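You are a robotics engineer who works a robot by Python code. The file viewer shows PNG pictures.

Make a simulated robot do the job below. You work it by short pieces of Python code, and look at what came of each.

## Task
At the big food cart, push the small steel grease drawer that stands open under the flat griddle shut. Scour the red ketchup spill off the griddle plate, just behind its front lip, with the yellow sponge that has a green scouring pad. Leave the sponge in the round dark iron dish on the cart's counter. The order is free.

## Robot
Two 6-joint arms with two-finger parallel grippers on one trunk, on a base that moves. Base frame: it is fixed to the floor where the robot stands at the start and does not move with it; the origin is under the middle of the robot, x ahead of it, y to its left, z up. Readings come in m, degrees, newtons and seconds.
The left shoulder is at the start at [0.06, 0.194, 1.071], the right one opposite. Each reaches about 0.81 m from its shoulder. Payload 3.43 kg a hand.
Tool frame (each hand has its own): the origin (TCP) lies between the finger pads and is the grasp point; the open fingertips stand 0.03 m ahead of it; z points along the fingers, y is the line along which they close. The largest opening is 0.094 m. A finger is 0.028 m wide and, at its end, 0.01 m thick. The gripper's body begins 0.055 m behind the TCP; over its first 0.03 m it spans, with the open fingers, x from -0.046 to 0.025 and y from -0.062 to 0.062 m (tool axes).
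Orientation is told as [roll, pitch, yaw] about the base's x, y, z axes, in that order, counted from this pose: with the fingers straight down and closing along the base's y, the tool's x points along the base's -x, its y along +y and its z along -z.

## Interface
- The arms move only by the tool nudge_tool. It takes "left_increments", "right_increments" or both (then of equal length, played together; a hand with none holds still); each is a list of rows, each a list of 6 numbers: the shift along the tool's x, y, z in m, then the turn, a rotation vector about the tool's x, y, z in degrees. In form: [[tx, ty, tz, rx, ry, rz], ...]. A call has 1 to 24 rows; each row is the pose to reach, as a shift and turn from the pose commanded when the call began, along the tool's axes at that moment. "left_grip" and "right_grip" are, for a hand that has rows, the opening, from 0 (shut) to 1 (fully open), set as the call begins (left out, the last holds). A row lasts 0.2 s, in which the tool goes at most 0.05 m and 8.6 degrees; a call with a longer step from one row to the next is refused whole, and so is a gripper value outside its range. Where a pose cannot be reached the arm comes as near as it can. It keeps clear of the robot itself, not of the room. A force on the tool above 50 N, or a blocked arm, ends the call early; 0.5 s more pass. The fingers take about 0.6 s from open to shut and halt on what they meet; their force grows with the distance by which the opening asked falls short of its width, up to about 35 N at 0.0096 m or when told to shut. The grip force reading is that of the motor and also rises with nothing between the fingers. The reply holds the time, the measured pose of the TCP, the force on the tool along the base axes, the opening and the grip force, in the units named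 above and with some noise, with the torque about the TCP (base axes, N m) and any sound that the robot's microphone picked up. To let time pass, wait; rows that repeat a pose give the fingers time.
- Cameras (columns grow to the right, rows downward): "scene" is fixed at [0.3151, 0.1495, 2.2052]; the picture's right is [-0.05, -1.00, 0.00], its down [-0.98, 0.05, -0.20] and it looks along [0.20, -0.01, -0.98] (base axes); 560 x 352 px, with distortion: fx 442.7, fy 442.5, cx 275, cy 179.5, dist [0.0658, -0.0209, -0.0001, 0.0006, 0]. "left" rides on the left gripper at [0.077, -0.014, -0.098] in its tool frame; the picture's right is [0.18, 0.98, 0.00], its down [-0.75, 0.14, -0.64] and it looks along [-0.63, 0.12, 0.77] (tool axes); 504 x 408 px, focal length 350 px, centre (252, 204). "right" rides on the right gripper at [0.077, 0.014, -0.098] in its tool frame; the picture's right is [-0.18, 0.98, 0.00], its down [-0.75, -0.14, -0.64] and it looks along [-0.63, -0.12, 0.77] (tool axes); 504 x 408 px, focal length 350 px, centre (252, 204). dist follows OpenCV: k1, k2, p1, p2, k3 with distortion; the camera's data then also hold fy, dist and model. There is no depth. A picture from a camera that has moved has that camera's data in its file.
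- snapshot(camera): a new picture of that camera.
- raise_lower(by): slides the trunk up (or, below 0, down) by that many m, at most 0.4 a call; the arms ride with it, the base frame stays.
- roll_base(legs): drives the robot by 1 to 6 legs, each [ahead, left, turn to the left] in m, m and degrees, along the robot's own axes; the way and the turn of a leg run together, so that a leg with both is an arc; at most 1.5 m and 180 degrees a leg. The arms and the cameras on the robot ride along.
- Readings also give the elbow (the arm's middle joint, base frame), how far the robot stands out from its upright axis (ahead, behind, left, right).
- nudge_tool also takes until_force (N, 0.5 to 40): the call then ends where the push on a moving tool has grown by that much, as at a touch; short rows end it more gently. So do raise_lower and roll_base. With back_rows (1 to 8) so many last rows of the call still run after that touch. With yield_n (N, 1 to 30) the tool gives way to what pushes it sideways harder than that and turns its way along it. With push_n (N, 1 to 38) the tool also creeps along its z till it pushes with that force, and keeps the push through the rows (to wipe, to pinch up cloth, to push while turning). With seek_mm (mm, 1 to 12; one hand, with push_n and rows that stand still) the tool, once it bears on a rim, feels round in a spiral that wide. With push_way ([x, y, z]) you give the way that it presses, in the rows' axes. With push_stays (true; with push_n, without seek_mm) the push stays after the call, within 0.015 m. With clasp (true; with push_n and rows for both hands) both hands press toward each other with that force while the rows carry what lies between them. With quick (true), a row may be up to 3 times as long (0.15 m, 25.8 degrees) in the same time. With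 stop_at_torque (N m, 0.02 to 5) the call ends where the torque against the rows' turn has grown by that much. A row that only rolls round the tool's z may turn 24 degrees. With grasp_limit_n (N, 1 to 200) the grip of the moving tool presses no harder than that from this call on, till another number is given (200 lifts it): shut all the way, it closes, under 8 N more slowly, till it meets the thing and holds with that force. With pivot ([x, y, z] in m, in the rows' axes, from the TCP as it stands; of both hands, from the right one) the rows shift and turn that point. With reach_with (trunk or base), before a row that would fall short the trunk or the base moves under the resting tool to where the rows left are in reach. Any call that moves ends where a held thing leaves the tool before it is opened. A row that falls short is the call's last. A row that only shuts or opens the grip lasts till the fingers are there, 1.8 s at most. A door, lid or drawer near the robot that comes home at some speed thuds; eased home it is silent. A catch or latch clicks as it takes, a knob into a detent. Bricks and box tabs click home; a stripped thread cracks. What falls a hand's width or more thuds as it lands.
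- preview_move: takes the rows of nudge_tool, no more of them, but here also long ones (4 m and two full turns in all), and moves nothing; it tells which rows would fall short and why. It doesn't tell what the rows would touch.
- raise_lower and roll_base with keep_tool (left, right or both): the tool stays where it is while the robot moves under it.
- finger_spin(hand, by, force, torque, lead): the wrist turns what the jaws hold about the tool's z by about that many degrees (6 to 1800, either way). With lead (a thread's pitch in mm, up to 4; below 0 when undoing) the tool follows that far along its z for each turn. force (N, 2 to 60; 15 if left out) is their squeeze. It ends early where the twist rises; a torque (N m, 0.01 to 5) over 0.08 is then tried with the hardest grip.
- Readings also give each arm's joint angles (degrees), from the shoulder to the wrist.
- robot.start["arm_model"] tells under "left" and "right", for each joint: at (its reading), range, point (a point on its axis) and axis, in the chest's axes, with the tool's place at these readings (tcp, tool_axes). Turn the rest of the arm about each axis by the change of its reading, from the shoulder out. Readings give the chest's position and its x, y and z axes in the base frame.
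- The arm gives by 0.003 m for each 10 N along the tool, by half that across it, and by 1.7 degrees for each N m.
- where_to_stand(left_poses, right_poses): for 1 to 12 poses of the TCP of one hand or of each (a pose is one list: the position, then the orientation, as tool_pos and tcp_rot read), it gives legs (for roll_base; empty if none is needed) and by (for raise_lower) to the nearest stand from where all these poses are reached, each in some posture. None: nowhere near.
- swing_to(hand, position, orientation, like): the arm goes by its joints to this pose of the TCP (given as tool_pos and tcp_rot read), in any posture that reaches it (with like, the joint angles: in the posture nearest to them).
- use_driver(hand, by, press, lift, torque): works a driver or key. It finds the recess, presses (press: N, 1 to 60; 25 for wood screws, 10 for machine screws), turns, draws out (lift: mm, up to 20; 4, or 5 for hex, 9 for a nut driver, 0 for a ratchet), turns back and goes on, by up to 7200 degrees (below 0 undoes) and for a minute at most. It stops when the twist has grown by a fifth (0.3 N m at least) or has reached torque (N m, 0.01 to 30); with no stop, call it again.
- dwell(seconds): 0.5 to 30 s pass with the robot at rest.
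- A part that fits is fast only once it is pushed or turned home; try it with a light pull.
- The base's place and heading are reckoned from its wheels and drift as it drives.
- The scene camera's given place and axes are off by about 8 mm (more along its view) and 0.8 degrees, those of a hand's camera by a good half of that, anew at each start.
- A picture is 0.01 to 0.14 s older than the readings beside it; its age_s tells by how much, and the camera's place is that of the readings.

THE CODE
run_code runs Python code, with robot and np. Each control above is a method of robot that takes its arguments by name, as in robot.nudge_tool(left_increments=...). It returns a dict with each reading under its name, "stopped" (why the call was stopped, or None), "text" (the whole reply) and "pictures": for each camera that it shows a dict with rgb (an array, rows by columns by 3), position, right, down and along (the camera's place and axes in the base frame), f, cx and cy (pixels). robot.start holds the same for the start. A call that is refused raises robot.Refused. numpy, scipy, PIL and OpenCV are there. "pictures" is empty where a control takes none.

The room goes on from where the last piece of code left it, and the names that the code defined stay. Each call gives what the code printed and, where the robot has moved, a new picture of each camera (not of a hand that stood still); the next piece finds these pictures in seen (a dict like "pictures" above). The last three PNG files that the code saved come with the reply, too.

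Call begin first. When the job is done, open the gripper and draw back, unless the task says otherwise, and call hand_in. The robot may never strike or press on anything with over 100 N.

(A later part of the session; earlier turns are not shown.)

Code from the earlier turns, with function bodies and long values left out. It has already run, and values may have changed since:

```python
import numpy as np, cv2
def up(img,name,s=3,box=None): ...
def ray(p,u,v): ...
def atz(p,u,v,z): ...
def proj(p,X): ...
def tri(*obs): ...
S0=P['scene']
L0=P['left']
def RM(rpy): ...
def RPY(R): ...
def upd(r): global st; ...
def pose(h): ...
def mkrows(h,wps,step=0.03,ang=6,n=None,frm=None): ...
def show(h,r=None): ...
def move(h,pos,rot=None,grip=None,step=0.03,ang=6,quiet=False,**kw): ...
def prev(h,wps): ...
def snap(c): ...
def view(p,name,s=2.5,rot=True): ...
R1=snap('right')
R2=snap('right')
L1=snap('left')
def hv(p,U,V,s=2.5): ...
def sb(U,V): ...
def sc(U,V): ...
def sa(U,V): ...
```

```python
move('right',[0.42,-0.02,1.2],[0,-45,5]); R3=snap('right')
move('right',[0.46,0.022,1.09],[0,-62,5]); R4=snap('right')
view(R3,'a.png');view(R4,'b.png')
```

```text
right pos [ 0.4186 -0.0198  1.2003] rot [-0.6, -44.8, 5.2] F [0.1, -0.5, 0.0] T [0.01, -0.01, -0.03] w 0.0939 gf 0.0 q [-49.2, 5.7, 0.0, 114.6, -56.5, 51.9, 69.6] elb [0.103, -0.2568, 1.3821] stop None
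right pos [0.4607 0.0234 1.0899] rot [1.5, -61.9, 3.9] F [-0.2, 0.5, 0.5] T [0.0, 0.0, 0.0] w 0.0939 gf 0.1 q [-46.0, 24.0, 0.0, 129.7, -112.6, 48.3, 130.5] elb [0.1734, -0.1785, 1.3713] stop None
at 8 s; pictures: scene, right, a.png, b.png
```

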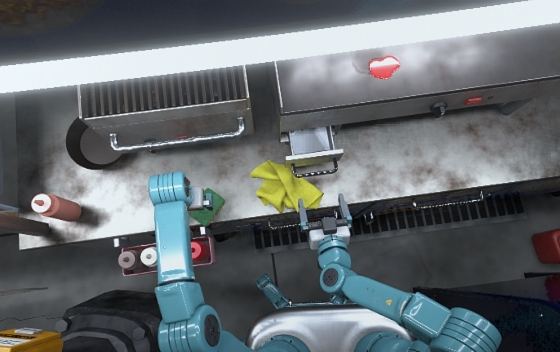

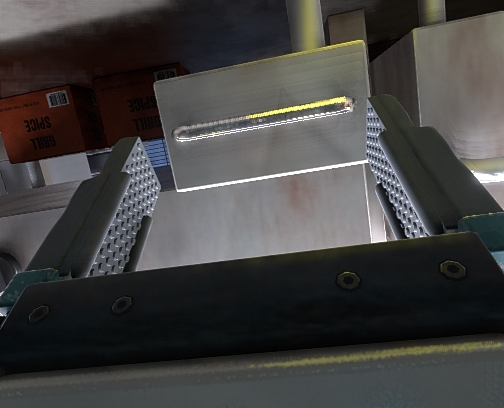

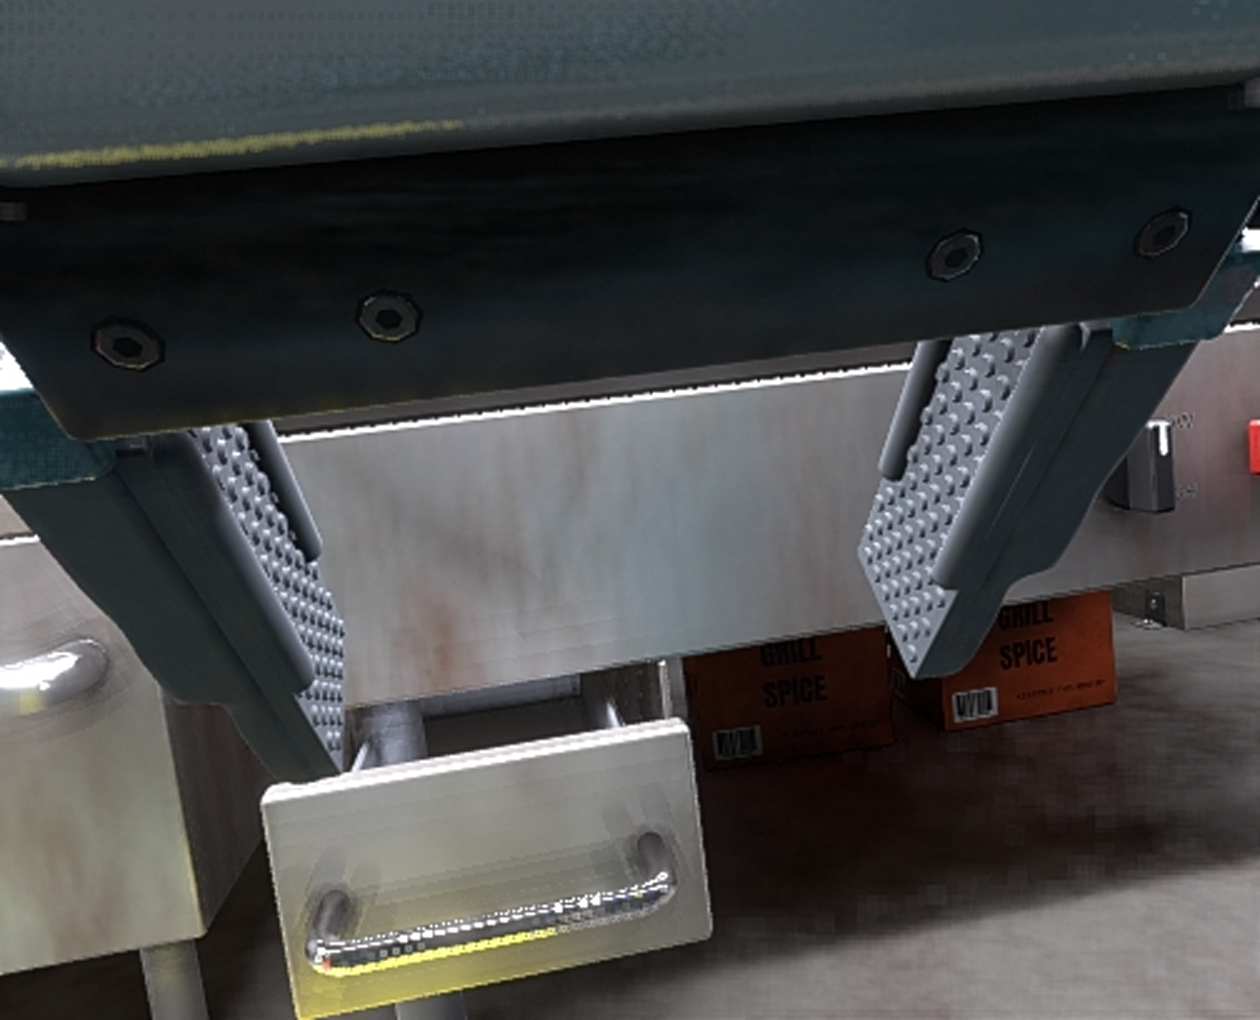

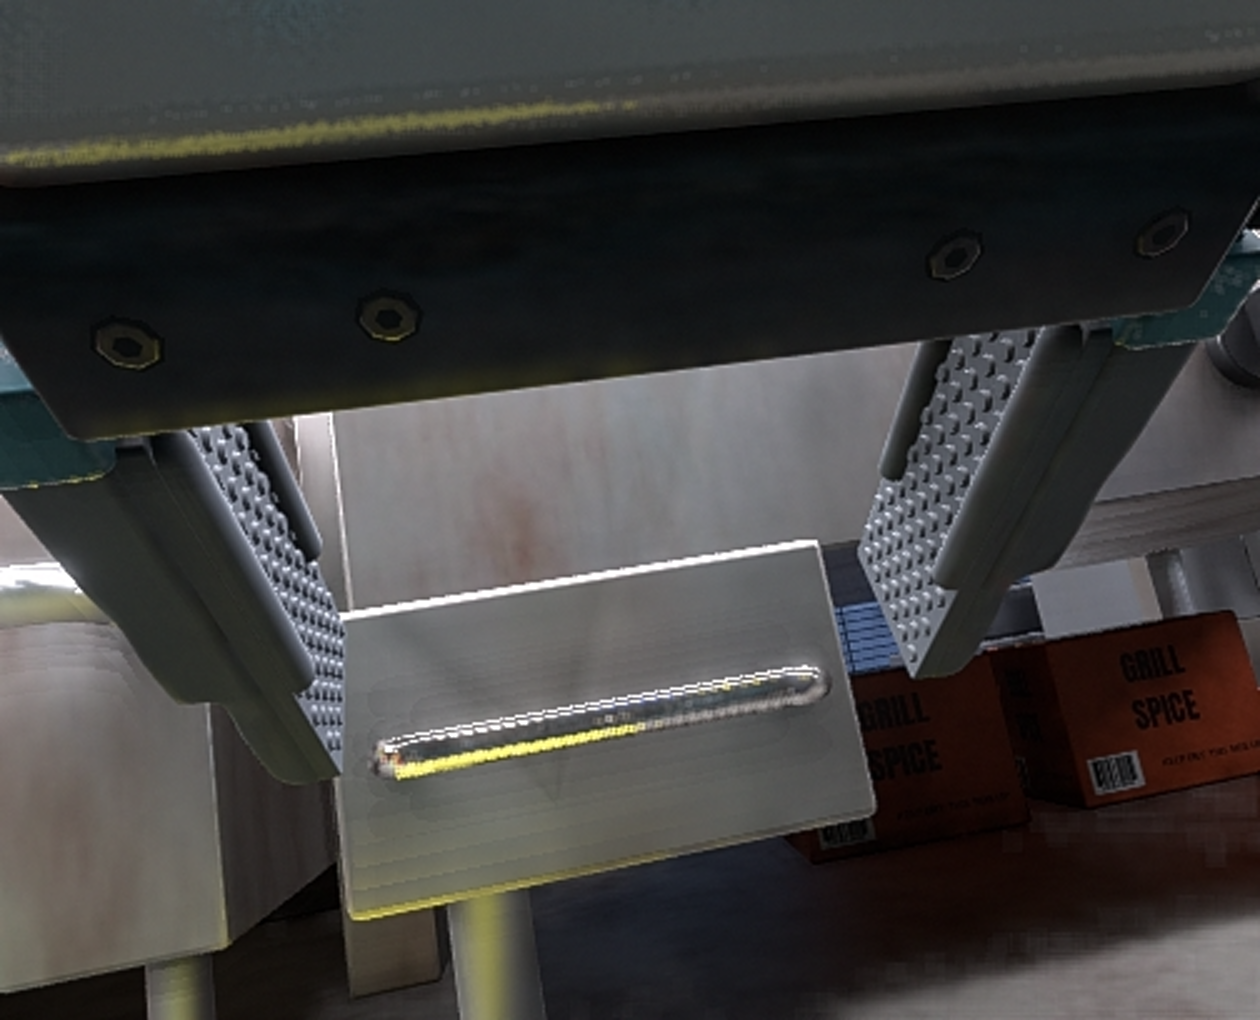

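```python
print('TR',tri(hv(R1,472,630),hv(R3,688,727),hv(R4,818,543),sb(620,737)))
print('TL',tri(hv(R1,66,718),hv(R3,263,800),sb(275,781)))
print('BR',tri(hv(R1,498,775),hv(R3,713,936),hv(R4,877,815)))
print('handle R',tri(hv(R1,443,785),hv(R3,662,893),hv(R4,818,683),sb(575,843)))
print('handle L',tri(hv(R1,145,857),hv(R3,322,958),hv(R4,388,758),sb(335,873)))
r=robot.dwell(seconds=0.5); upd(r); print(r['text'])
```

```text
TR (array([ 0.6035, -0.0383,  1.1016]), [0.0006, 0.0018, 0.0017, 0.0018])
TL (array([0.5891, 0.1104, 1.1027]), [0.0012, 0.0018, 0.0017])
BR (array([ 0.6055, -0.0374,  1.019 ]), [0.0009, 0.0012, 0.0004])
handle R (array([ 0.5656, -0.0208,  1.0608]), [0.0013, 0.0022, 0.0009, 0.0022])
handle L (array([0.5558, 0.0863, 1.0617]), [0.0019, 0.0024, 0.0014, 0.0033])
clock: 8.8
left_tool_pos: [0.4807, 0.3587, 1.1196]
left_tcp_rot: [-0.1, -0.1, 0.0]
left_contact_force: [0.0, -0.1, -0.3]
left_mean force: [-0.14, 0.4, 0.11]
left_ft_torque: [0.01, -0.01, 0.02]
left_width: 0.0941
left_finger_force: 0.1
left_joint angles: [9.3, 20.1, 0.0, 75.4, -19.9, 81.6, -6.9]
left_elbow: [0.2016, 0.3139, 1.331]
right_tool_pos: [0.4606, 0.0237, 1.0896]
right_tcp_rot: [1.5, -61.9, 3.8]
right_contact_force: [0.4, 0.1, -1.2]
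right_mean force: [-0.04, 0.13, -0.11]
right_ft_torque: [-0.01, -0.04, -0.02]
right_width: 0.0939
right_finger_force: 0.1
right_joint angles: [-46.0, 24.0, 0.0, 129.8, -112.6, 48.3, 130.5]
right_elbow: [0.1734, -0.1785, 1.3713]
trunk travel left (down, up): [-0.5, 0.09]
robot x, y, heading: [-0.0001, -0.0002, -0.2]
stands out: [0.526, 0.308, 0.421, 0.356]
chest position: [-0.0006, -0.0009, 1.0706]
chest axes: [[1.0, 0.0, 0.0001], [0.0, 1.0, 0.0002], [-0.0001, -0.0002, 1.0]]
at 9 s; pictures: scene
```

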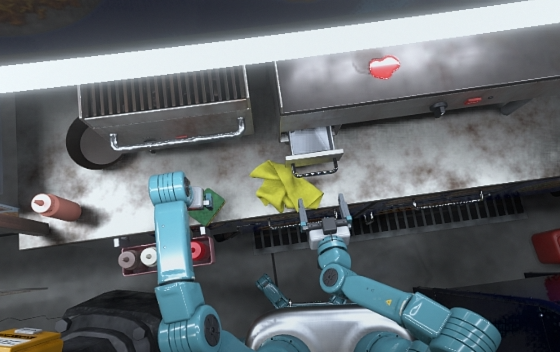

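```python
YAW=5.1; nn=np.array([np.cos(np.radians(YAW)),np.sin(np.radians(YAW)),0]); tt=np.array([-nn[1],nn[0],0]); zz=np.array([0,0,1.])
H=np.array([0.559,0.033,1.061]); Rp=RM([0,-78,YAW])
p_pre=H-nn*0.035-Rp[:,2]*0.03
print(p_pre)
r=prev('right',[(p_pre,Rp),(p_pre+nn*0.14,Rp)])
if 'every row' in r['text']:
    move('right',p_pre,Rp,grip=0.12,step=0.015,ang=4)
    upd(robot.dwell(seconds=0.5)); show('right')
    R5=snap('right'); S=snap('scene'); view(R5,'a.png'); up(S['rgb'],'b.png',6,(240,90,400,250))
```

```text
[0.4949 0.0273 1.0672]
every row is in reach
right pos [0.4961 0.0251 1.0689] rot [-0.6, -78.2, 5.7] F [0.8, -0.7, 0.5] T [0.01, -0.02, 0.0] w 0.0115 gf 0.0 q [-40.7, 36.3, 0.0, 131.5, -137.5, 68.0, 150.9] elb [0.2243, -0.1414, 1.3395] stop None
right pos [0.4962 0.0251 1.0687] rot [-0.7, -78.2, 5.8] F [-0.3, -1.4, -0.2] T [-0.03, -0.04, 0.0] w 0.0115 gf 0.1 q [-40.7, 36.3, 0.0, 131.5, -137.5, 68.1, 151.0] elb [0.224, -0.1422, 1.3405] stop None
at 11 s; pictures: scene, right, a.png, b.png
```

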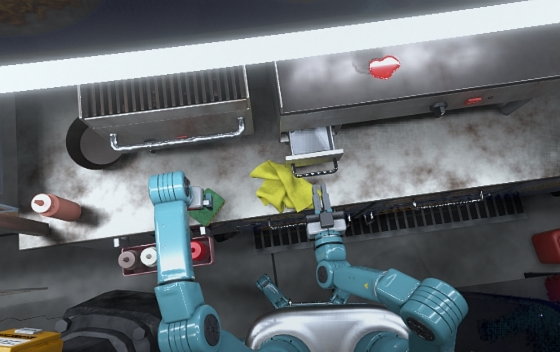

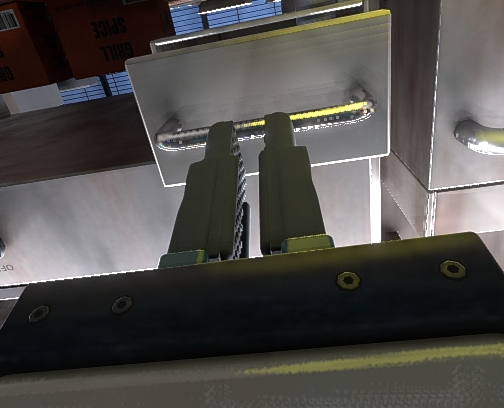

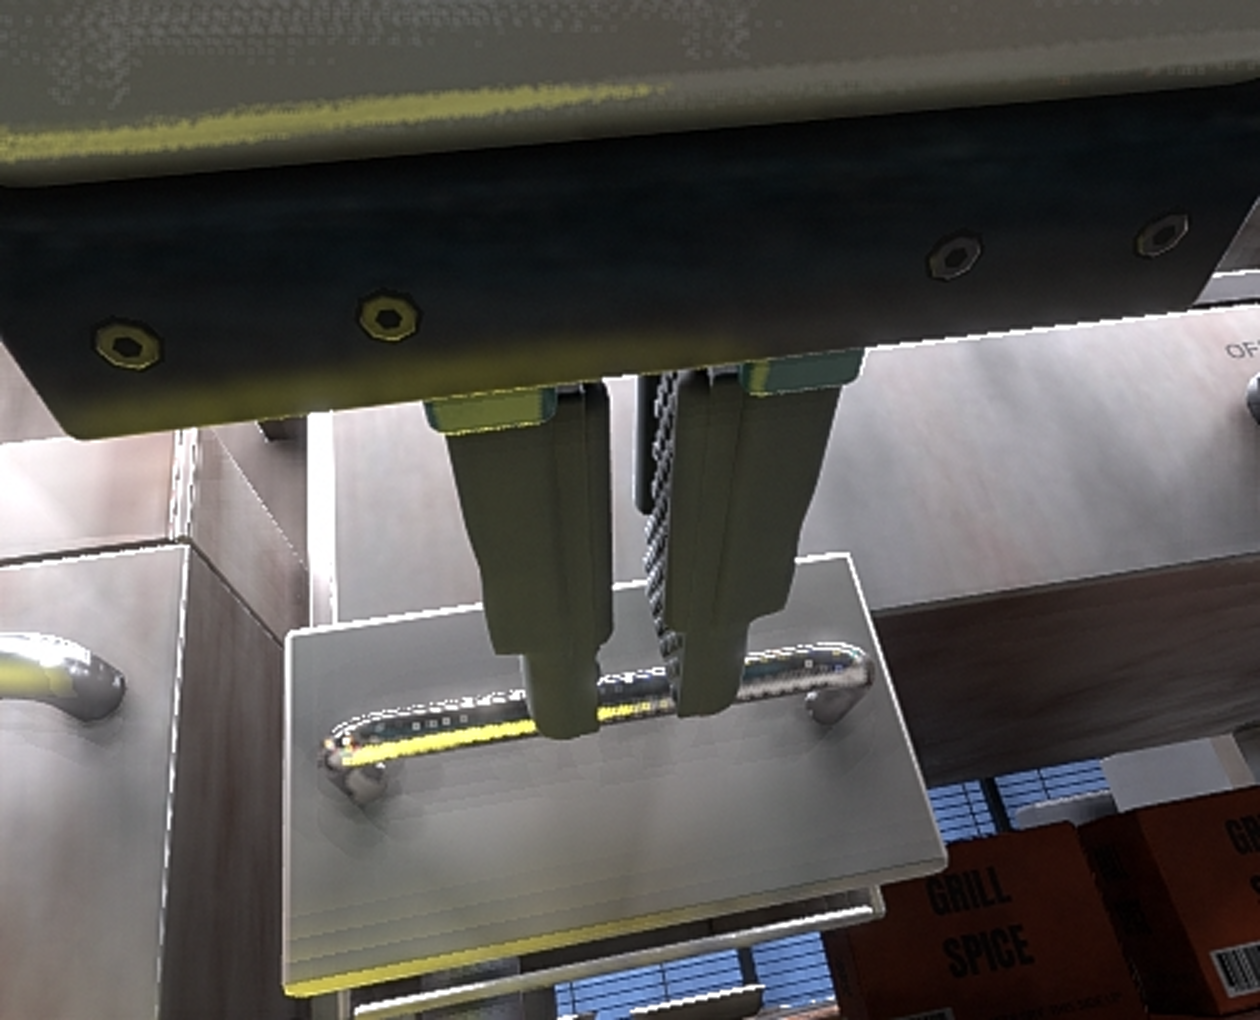

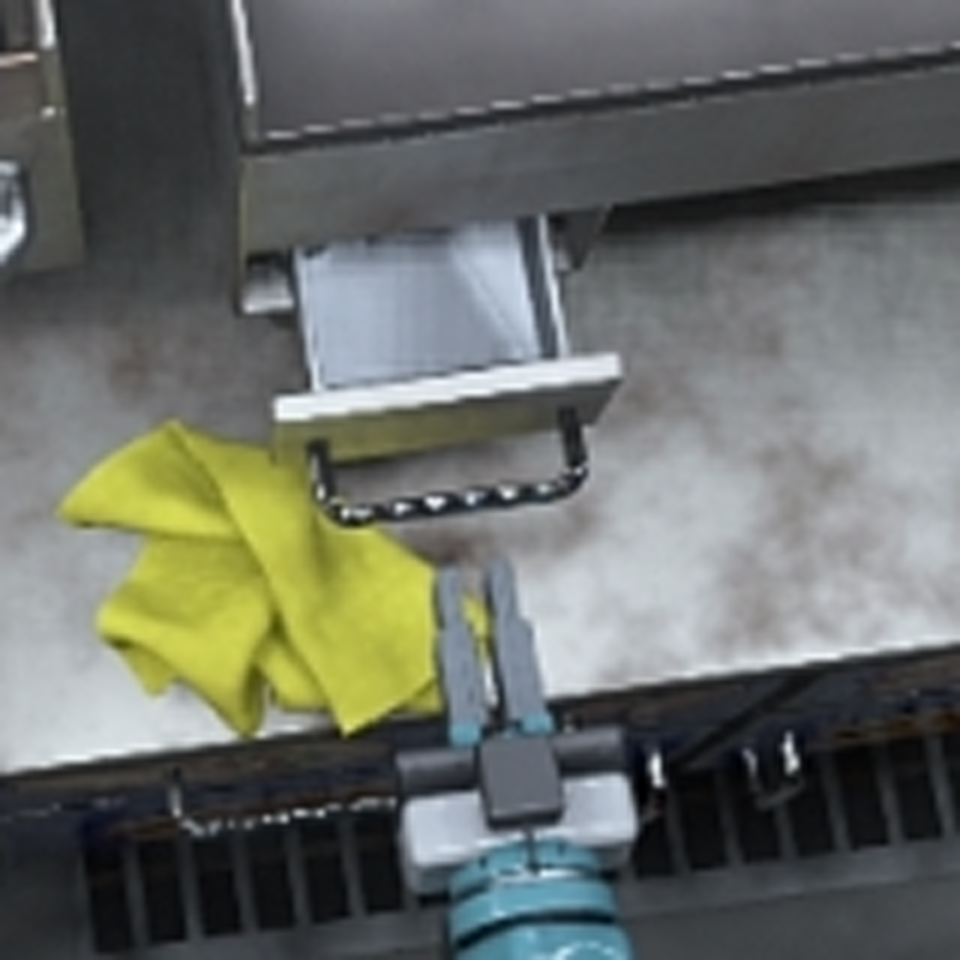

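```python
p,R=pose('right')
r=move('right',p+nn*0.06-zz*0.001,None,step=0.005,until_force=10); print(r['text'])
```

```text
right pos [0.5561 0.0298 1.0689] rot [-0.8, -78.2, 5.9] F [0.8, 0.4, 0.7] T [0.02, 0.02, -0.02] w 0.0115 gf 0.1 q [-35.0, 40.5, 0.0, 119.8, -141.2, 61.3, 146.9] elb [0.25, -0.1453, 1.3211] stop None
clock: 13.7
left_tool_pos: [0.4808, 0.3588, 1.1195]
left_tcp_rot: [-0.1, -0.1, 0.0]
left_contact_force: [-0.6, 0.3, -0.2]
left_ft_torque: [-0.01, -0.01, -0.03]
left_width: 0.0941
left_finger_force: 0.1
left_joint angles: [9.3, 20.1, 0.0, 75.4, -19.9, 81.6, -6.9]
left_elbow: [0.2016, 0.3139, 1.331]
right_tool_pos: [0.5561, 0.0298, 1.0689]
right_tcp_rot: [-0.8, -78.2, 5.9]
right_contact_force: [0.8, 0.4, 0.7]
right_ft_torque: [0.02, 0.02, -0.02]
right_width: 0.0115
right_finger_force: 0.1
right_joint angles: [-35.0, 40.5, 0.0, 119.8, -141.2, 61.3, 146.9]
right_elbow: [0.25, -0.1453, 1.3211]
right joints allow a turn about the tool's z of: [20.0, -310.0]
trunk travel left (down, up): [-0.5, 0.09]
robot x, y, heading: [-0.0001, -0.0002, -0.2]
stands out: [0.589, 0.308, 0.422, 0.356]
chest position: [-0.0006, -0.0007, 1.0706]
chest axes: [[1.0, 0.0, 0.0001], [0.0, 1.0, 0.0], [-0.0001, 0.0, 1.0]]
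at 14 s; pictures: scene, right
```

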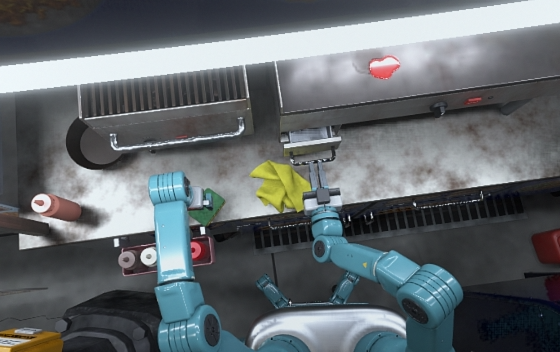

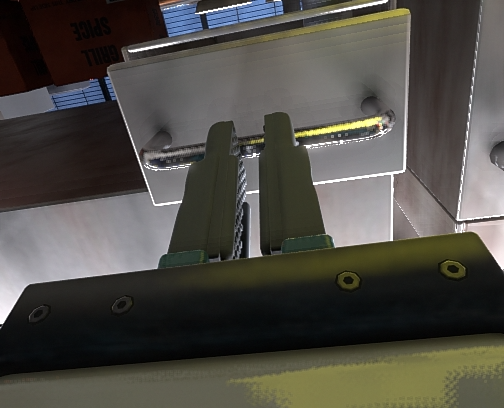

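```python
p,R=pose('right')
r=move('right',p+nn*0.06-zz*0.001,None,step=0.003,until_force=7); print(r['text'])
R6=snap('right'); S=snap('scene'); view(R6,'a.png'); up(S['rgb'],'b.png',6,(240,90,400,250))
```

```text
right pos [0.5818 0.0318 1.0676] rot [-0.8, -78.2, 5.9] F [-2.3, 0.4, -0.8] T [-0.01, 0.02, 0.03] w 0.0116 gf 0.2 q [-32.8, 43.0, 0.0, 114.1, -142.5, 58.3, 145.3] elb [0.2635, -0.1393, 1.3115] stop stopped in row 13 (right hand): the force on the tool changed by as much as was asked; the commanded pose now lies on the row's line, as far along as the tool got
clock: 16.8
left_tool_pos: [0.4793, 0.3589, 1.1197]
left_tcp_rot: [-0.1, -0.1, 0.0]
left_contact_force: [0.2, -0.3, -0.9]
left_ft_torque: [0.03, 0.0, 0.0]
left_width: 0.0941
left_finger_force: 0.0
left_joint angles: [9.3, 20.1, 0.0, 75.4, -19.9, 81.6, -6.9]
left_elbow: [0.2016, 0.3139, 1.331]
right_tool_pos: [0.5818, 0.0318, 1.0676]
right_tcp_rot: [-0.8, -78.2, 5.9]
right_contact_force: [-2.3, 0.4, -0.8]
right_ft_torque: [-0.01, 0.02, 0.03]
right_width: 0.0116
right_finger_force: 0.2
right_joint angles: [-32.8, 43.0, 0.0, 114.1, -142.5, 58.3, 145.3]
right_elbow: [0.2635, -0.1393, 1.3115]
right joints allow a turn about the tool's z of: [20.0, -310.0]
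trunk travel left (down, up): [-0.5, 0.09]
robot x, y, heading: [-0.0001, -0.0002, -0.2]
stands out: [0.616, 0.308, 0.421, 0.356]
chest position: [-0.0012, -0.0009, 1.0706]
chest axes: [[1.0, 0.0, 0.0007], [0.0, 1.0, 0.0002], [-0.0007, -0.0002, 1.0]]
heard: thud
stopped in row 13 (right hand): the force on the tool changed by as much as was asked; the commanded pose now lies on the row's line, as far along as the tool got
at 17 s; pictures: scene, right, a.png, b.png
```

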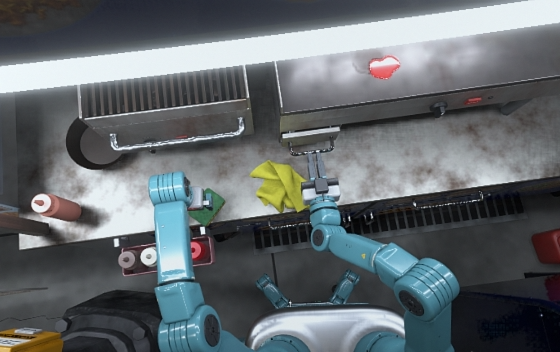

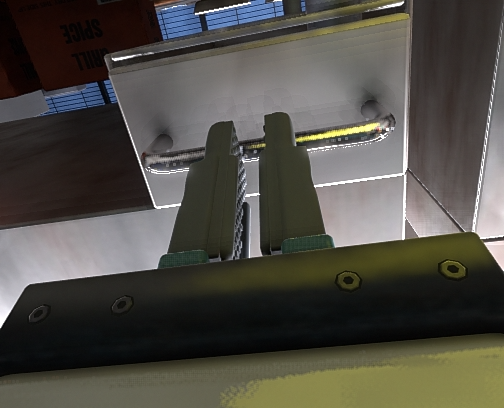

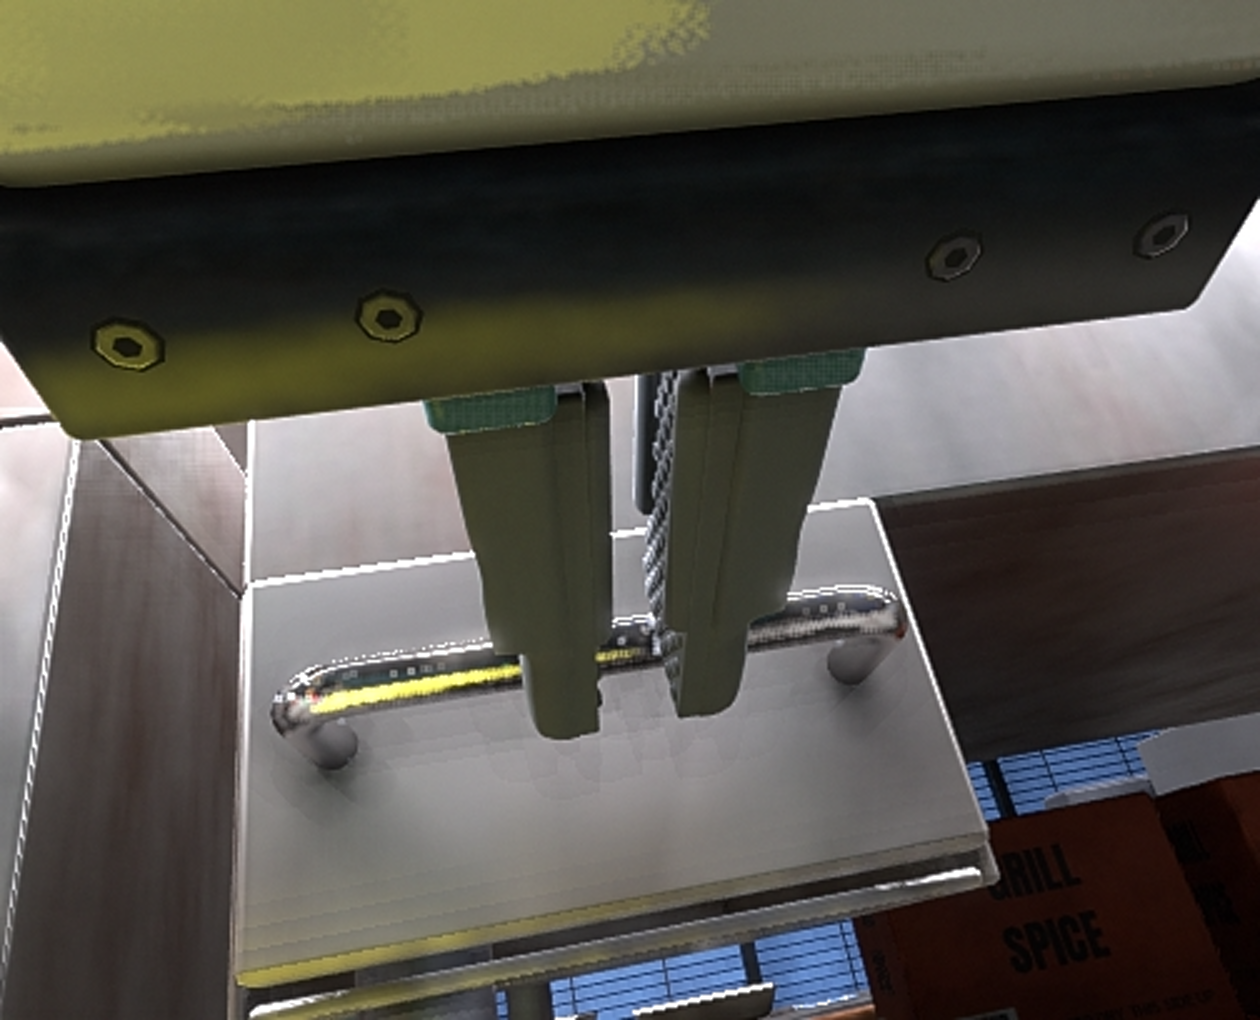

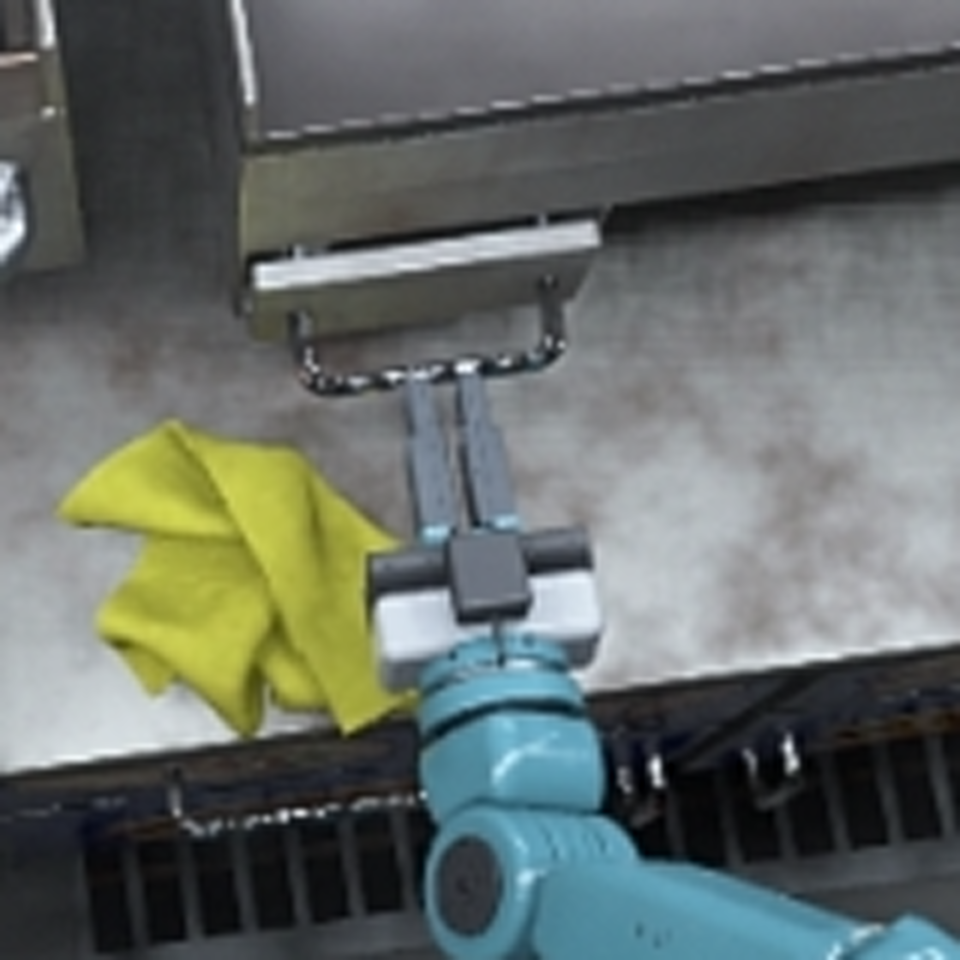

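```python
for i in range(4):
    p,R=pose('right')
    rows=mkrows('right',[(p+nn*0.0015,None)],n=2); rows+= [rows[-1]]*3
    r=upd(robot.nudge_tool(right_increments=rows)); print(r['right_tool_pos'],r.get('right_mean force'),r['right_contact_force'],[l for l in r['text'].split('\n') if 'heard' in l])
    if r['right_contact_force'][0]<-14: break
S=snap('scene'); up(S['rgb'],'b.png',10,(265,105,365,175))
```

```text
[0.5819, 0.032, 1.0676] [-7.43, -2.47, -0.08] [-7.1, -2.3, 0.0] []
[0.5819, 0.0318, 1.0675] [-9.38, -1.14, 1.67] [-8.8, -0.4, 1.3] []
[0.5819, 0.0319, 1.0675] [-13.15, -2.94, 1.32] [-13.2, -2.9, 1.7] []
[0.5819, 0.0321, 1.0675] [-16.39, -5.11, 1.47] [-17.0, -4.8, 1.9] []
at 21 s; pictures: scene, b.png
```

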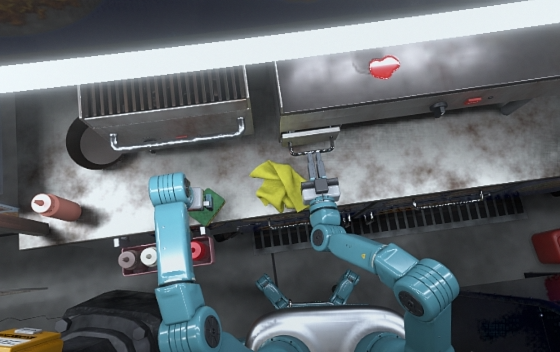

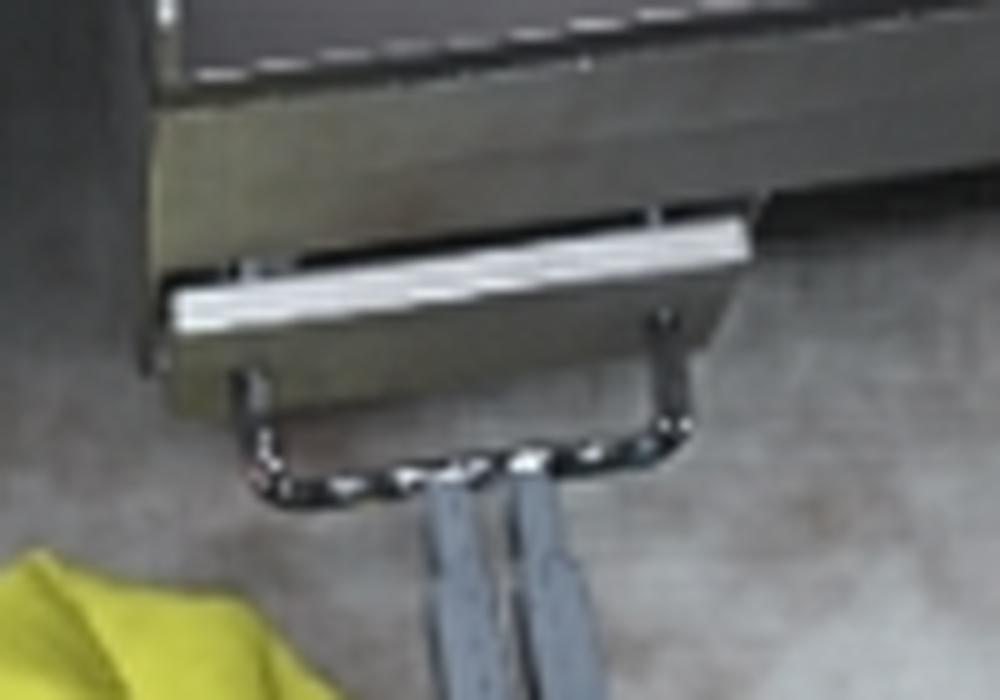

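```python
p,R=pose('right')
move('right',p-nn*0.07,None,step=0.012)
upd(robot.dwell(seconds=0.5))
move('right',[0.50,-0.10,1.17],[0,-45,30],grip=1)
upd(robot.dwell(seconds=0.5));show('right')
R7=snap('right'); S=snap('scene'); view(R7,'a.png'); up(S['rgb'],'b.png',10,(265,105,365,175))
```

```text
right pos [0.5228 0.0289 1.0667] rot [-0.7, -78.2, 5.7] F [-0.5, 0.5, 0.4] T [-0.02, 0.02, 0.01] w 0.0114 gf 0.1 q [-38.0, 38.5, 0.0, 126.4, -139.5, 65.4, 149.3] elb [0.2364, -0.1431, 1.3322] stop None
right pos [ 0.4972 -0.1003  1.1706] rot [-0.3, -45.1, 30.3] F [0.4, 0.0, 0.2] T [-0.01, -0.01, 0.0] w 0.0937 gf 0.0 q [-18.6, 4.4, 0.0, 111.5, -14.3, 26.9, -8.0] elb [0.1161, -0.2848, 1.3724] stop None
right pos [ 0.4973 -0.1002  1.1702] rot [-0.6, -45.0, 30.4] F [-0.5, 0.3, -0.6] T [-0.01, 0.04, 0.0] w 0.0937 gf 0.2 q [-18.6, 4.5, 0.0, 111.5, -14.5, 26.8, -7.8] elb [0.1153, -0.2831, 1.3741] stop None
at 26 s; pictures: scene, right, a.png, b.png
```

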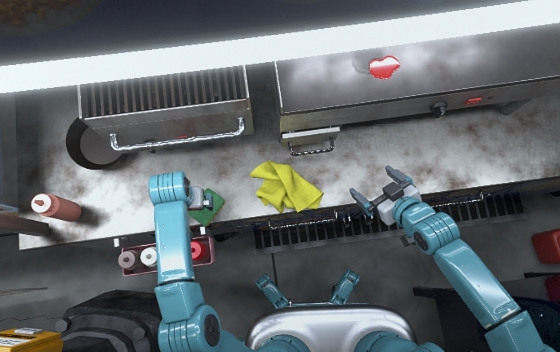

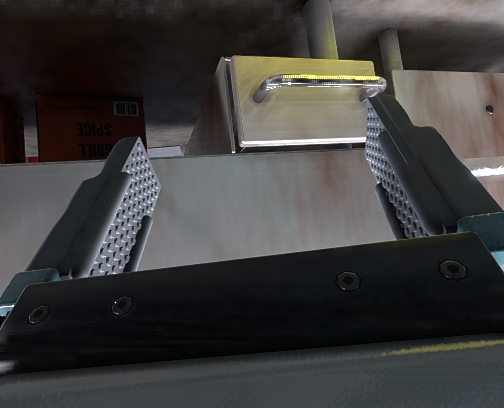

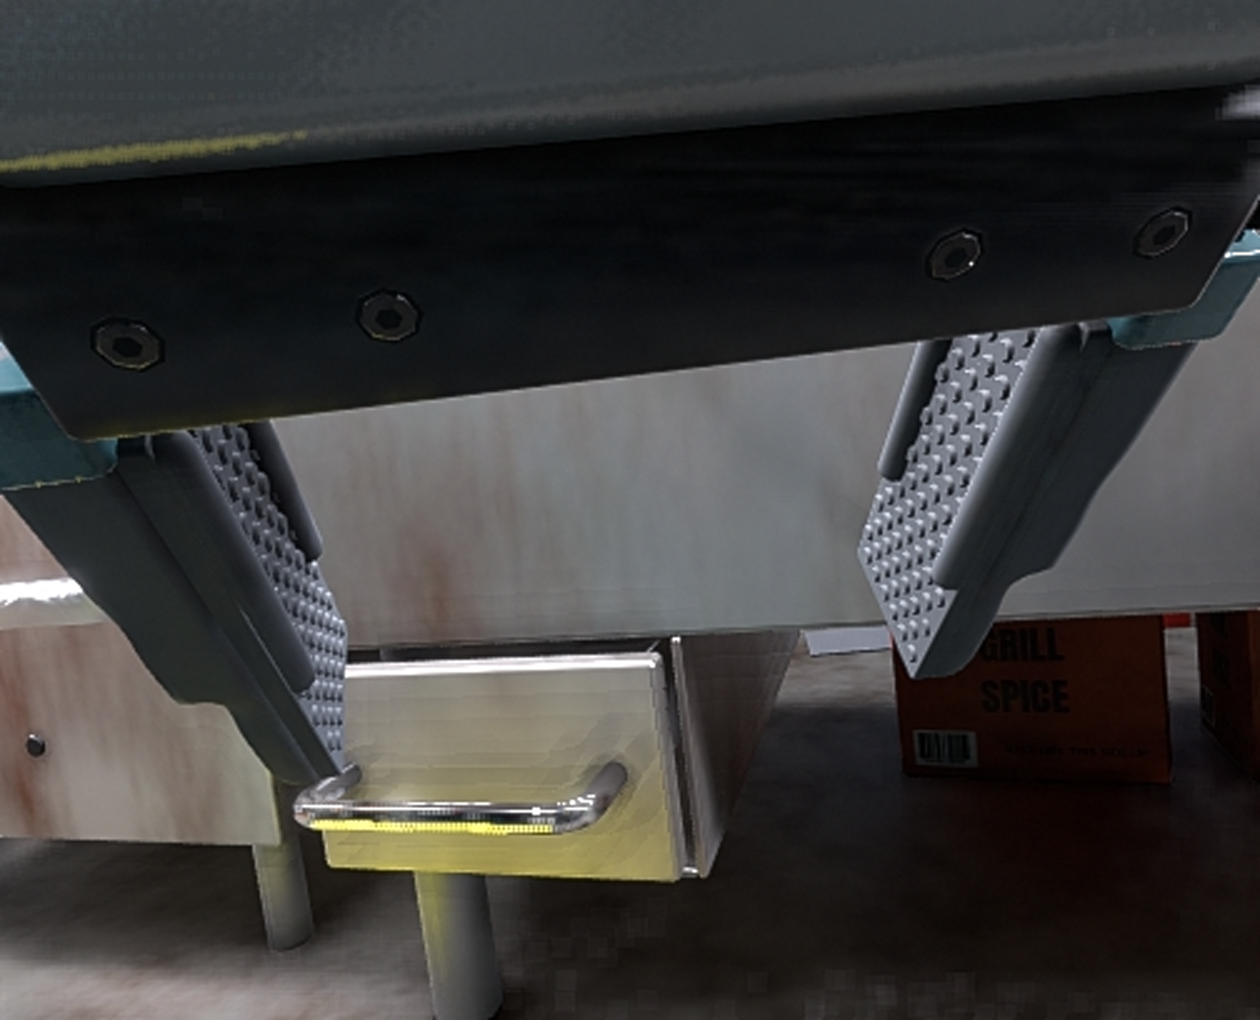

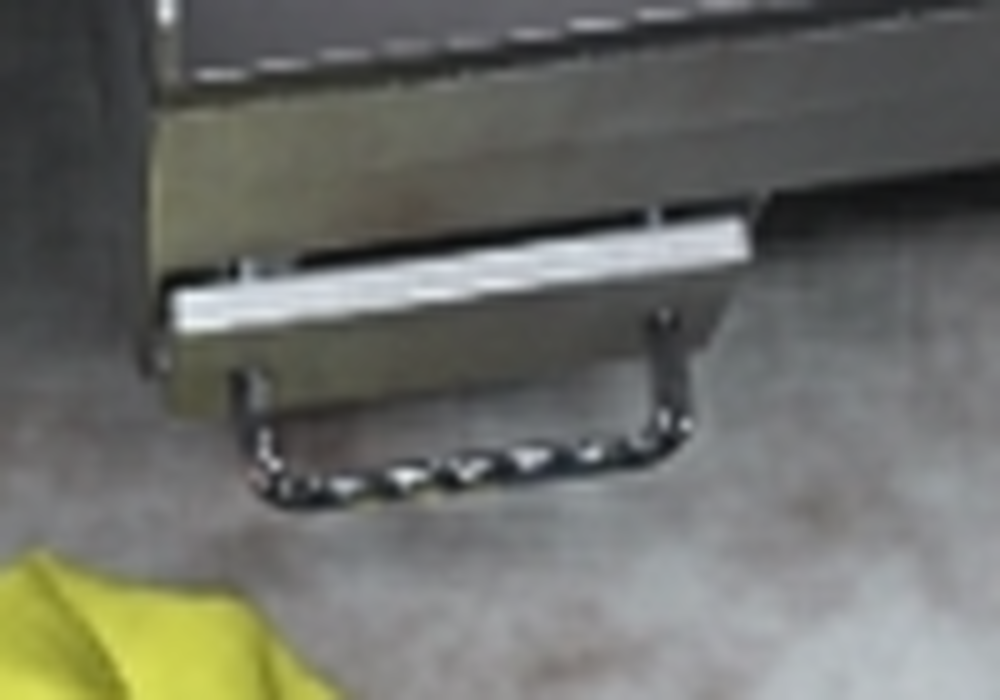

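```python
move('right',[0.42,-0.22,1.25],[0,-30,5])
move('left',[0.43,0.30,1.11],[0,0,0]); upd(robot.dwell(seconds=0.5)); L2=snap('left')
move('left',[0.36,0.44,1.11],[0,0,-10]); upd(robot.dwell(seconds=0.5)); L3=snap('left')
move('left',[0.40,0.38,1.08],[0,-25,-30]); upd(robot.dwell(seconds=0.5)); L4=snap('left')
view(L2,'a.png');view(L3,'b.png');view(L4,'c.png')
```

```text
right pos [ 0.4209 -0.2202  1.2488] rot [0.3, -29.7, 5.1] F [-0.1, -0.5, 0.2] T [-0.03, 0.0, -0.03] w 0.0937 gf 0.1 q [-18.9, -7.8, 0.0, 99.7, -26.0, 65.6, 14.5] elb [0.0523, -0.3066, 1.369] stop None
left pos [0.4311 0.3015 1.1101] rot [-0.1, -0.1, 0.0] F [-0.7, -0.1, -0.1] T [-0.06, -0.01, 0.01] w 0.0941 gf 0.0 q [2.6, 10.0, 0.0, 95.5, -20.8, 74.4, 3.0] elb [0.1488, 0.3034, 1.3555] stop None
left pos [0.3601 0.4375 1.1137] rot [0.2, 0.1, -9.8] F [-0.1, 0.2, -0.1] T [0.01, 0.03, 0.0] w 0.0941 gf 0.0 q [25.6, 2.5, 0.0, 94.7, -18.9, 74.5, -31.7] elb [0.1044, 0.3217, 1.3618] stop None
left pos [0.3974 0.38   1.0761] rot [0.2, -25.3, -30.3] F [-0.8, 0.3, -0.7] T [0.0, -0.02, -0.04] w 0.0941 gf 0.0 q [30.0, -1.8, 0.0, 111.5, 6.9, 48.2, -67.7] elb [0.0816, 0.3133, 1.3657] stop None
at 34 s; pictures: scene, right, left, a.png, b.png, c.png
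```

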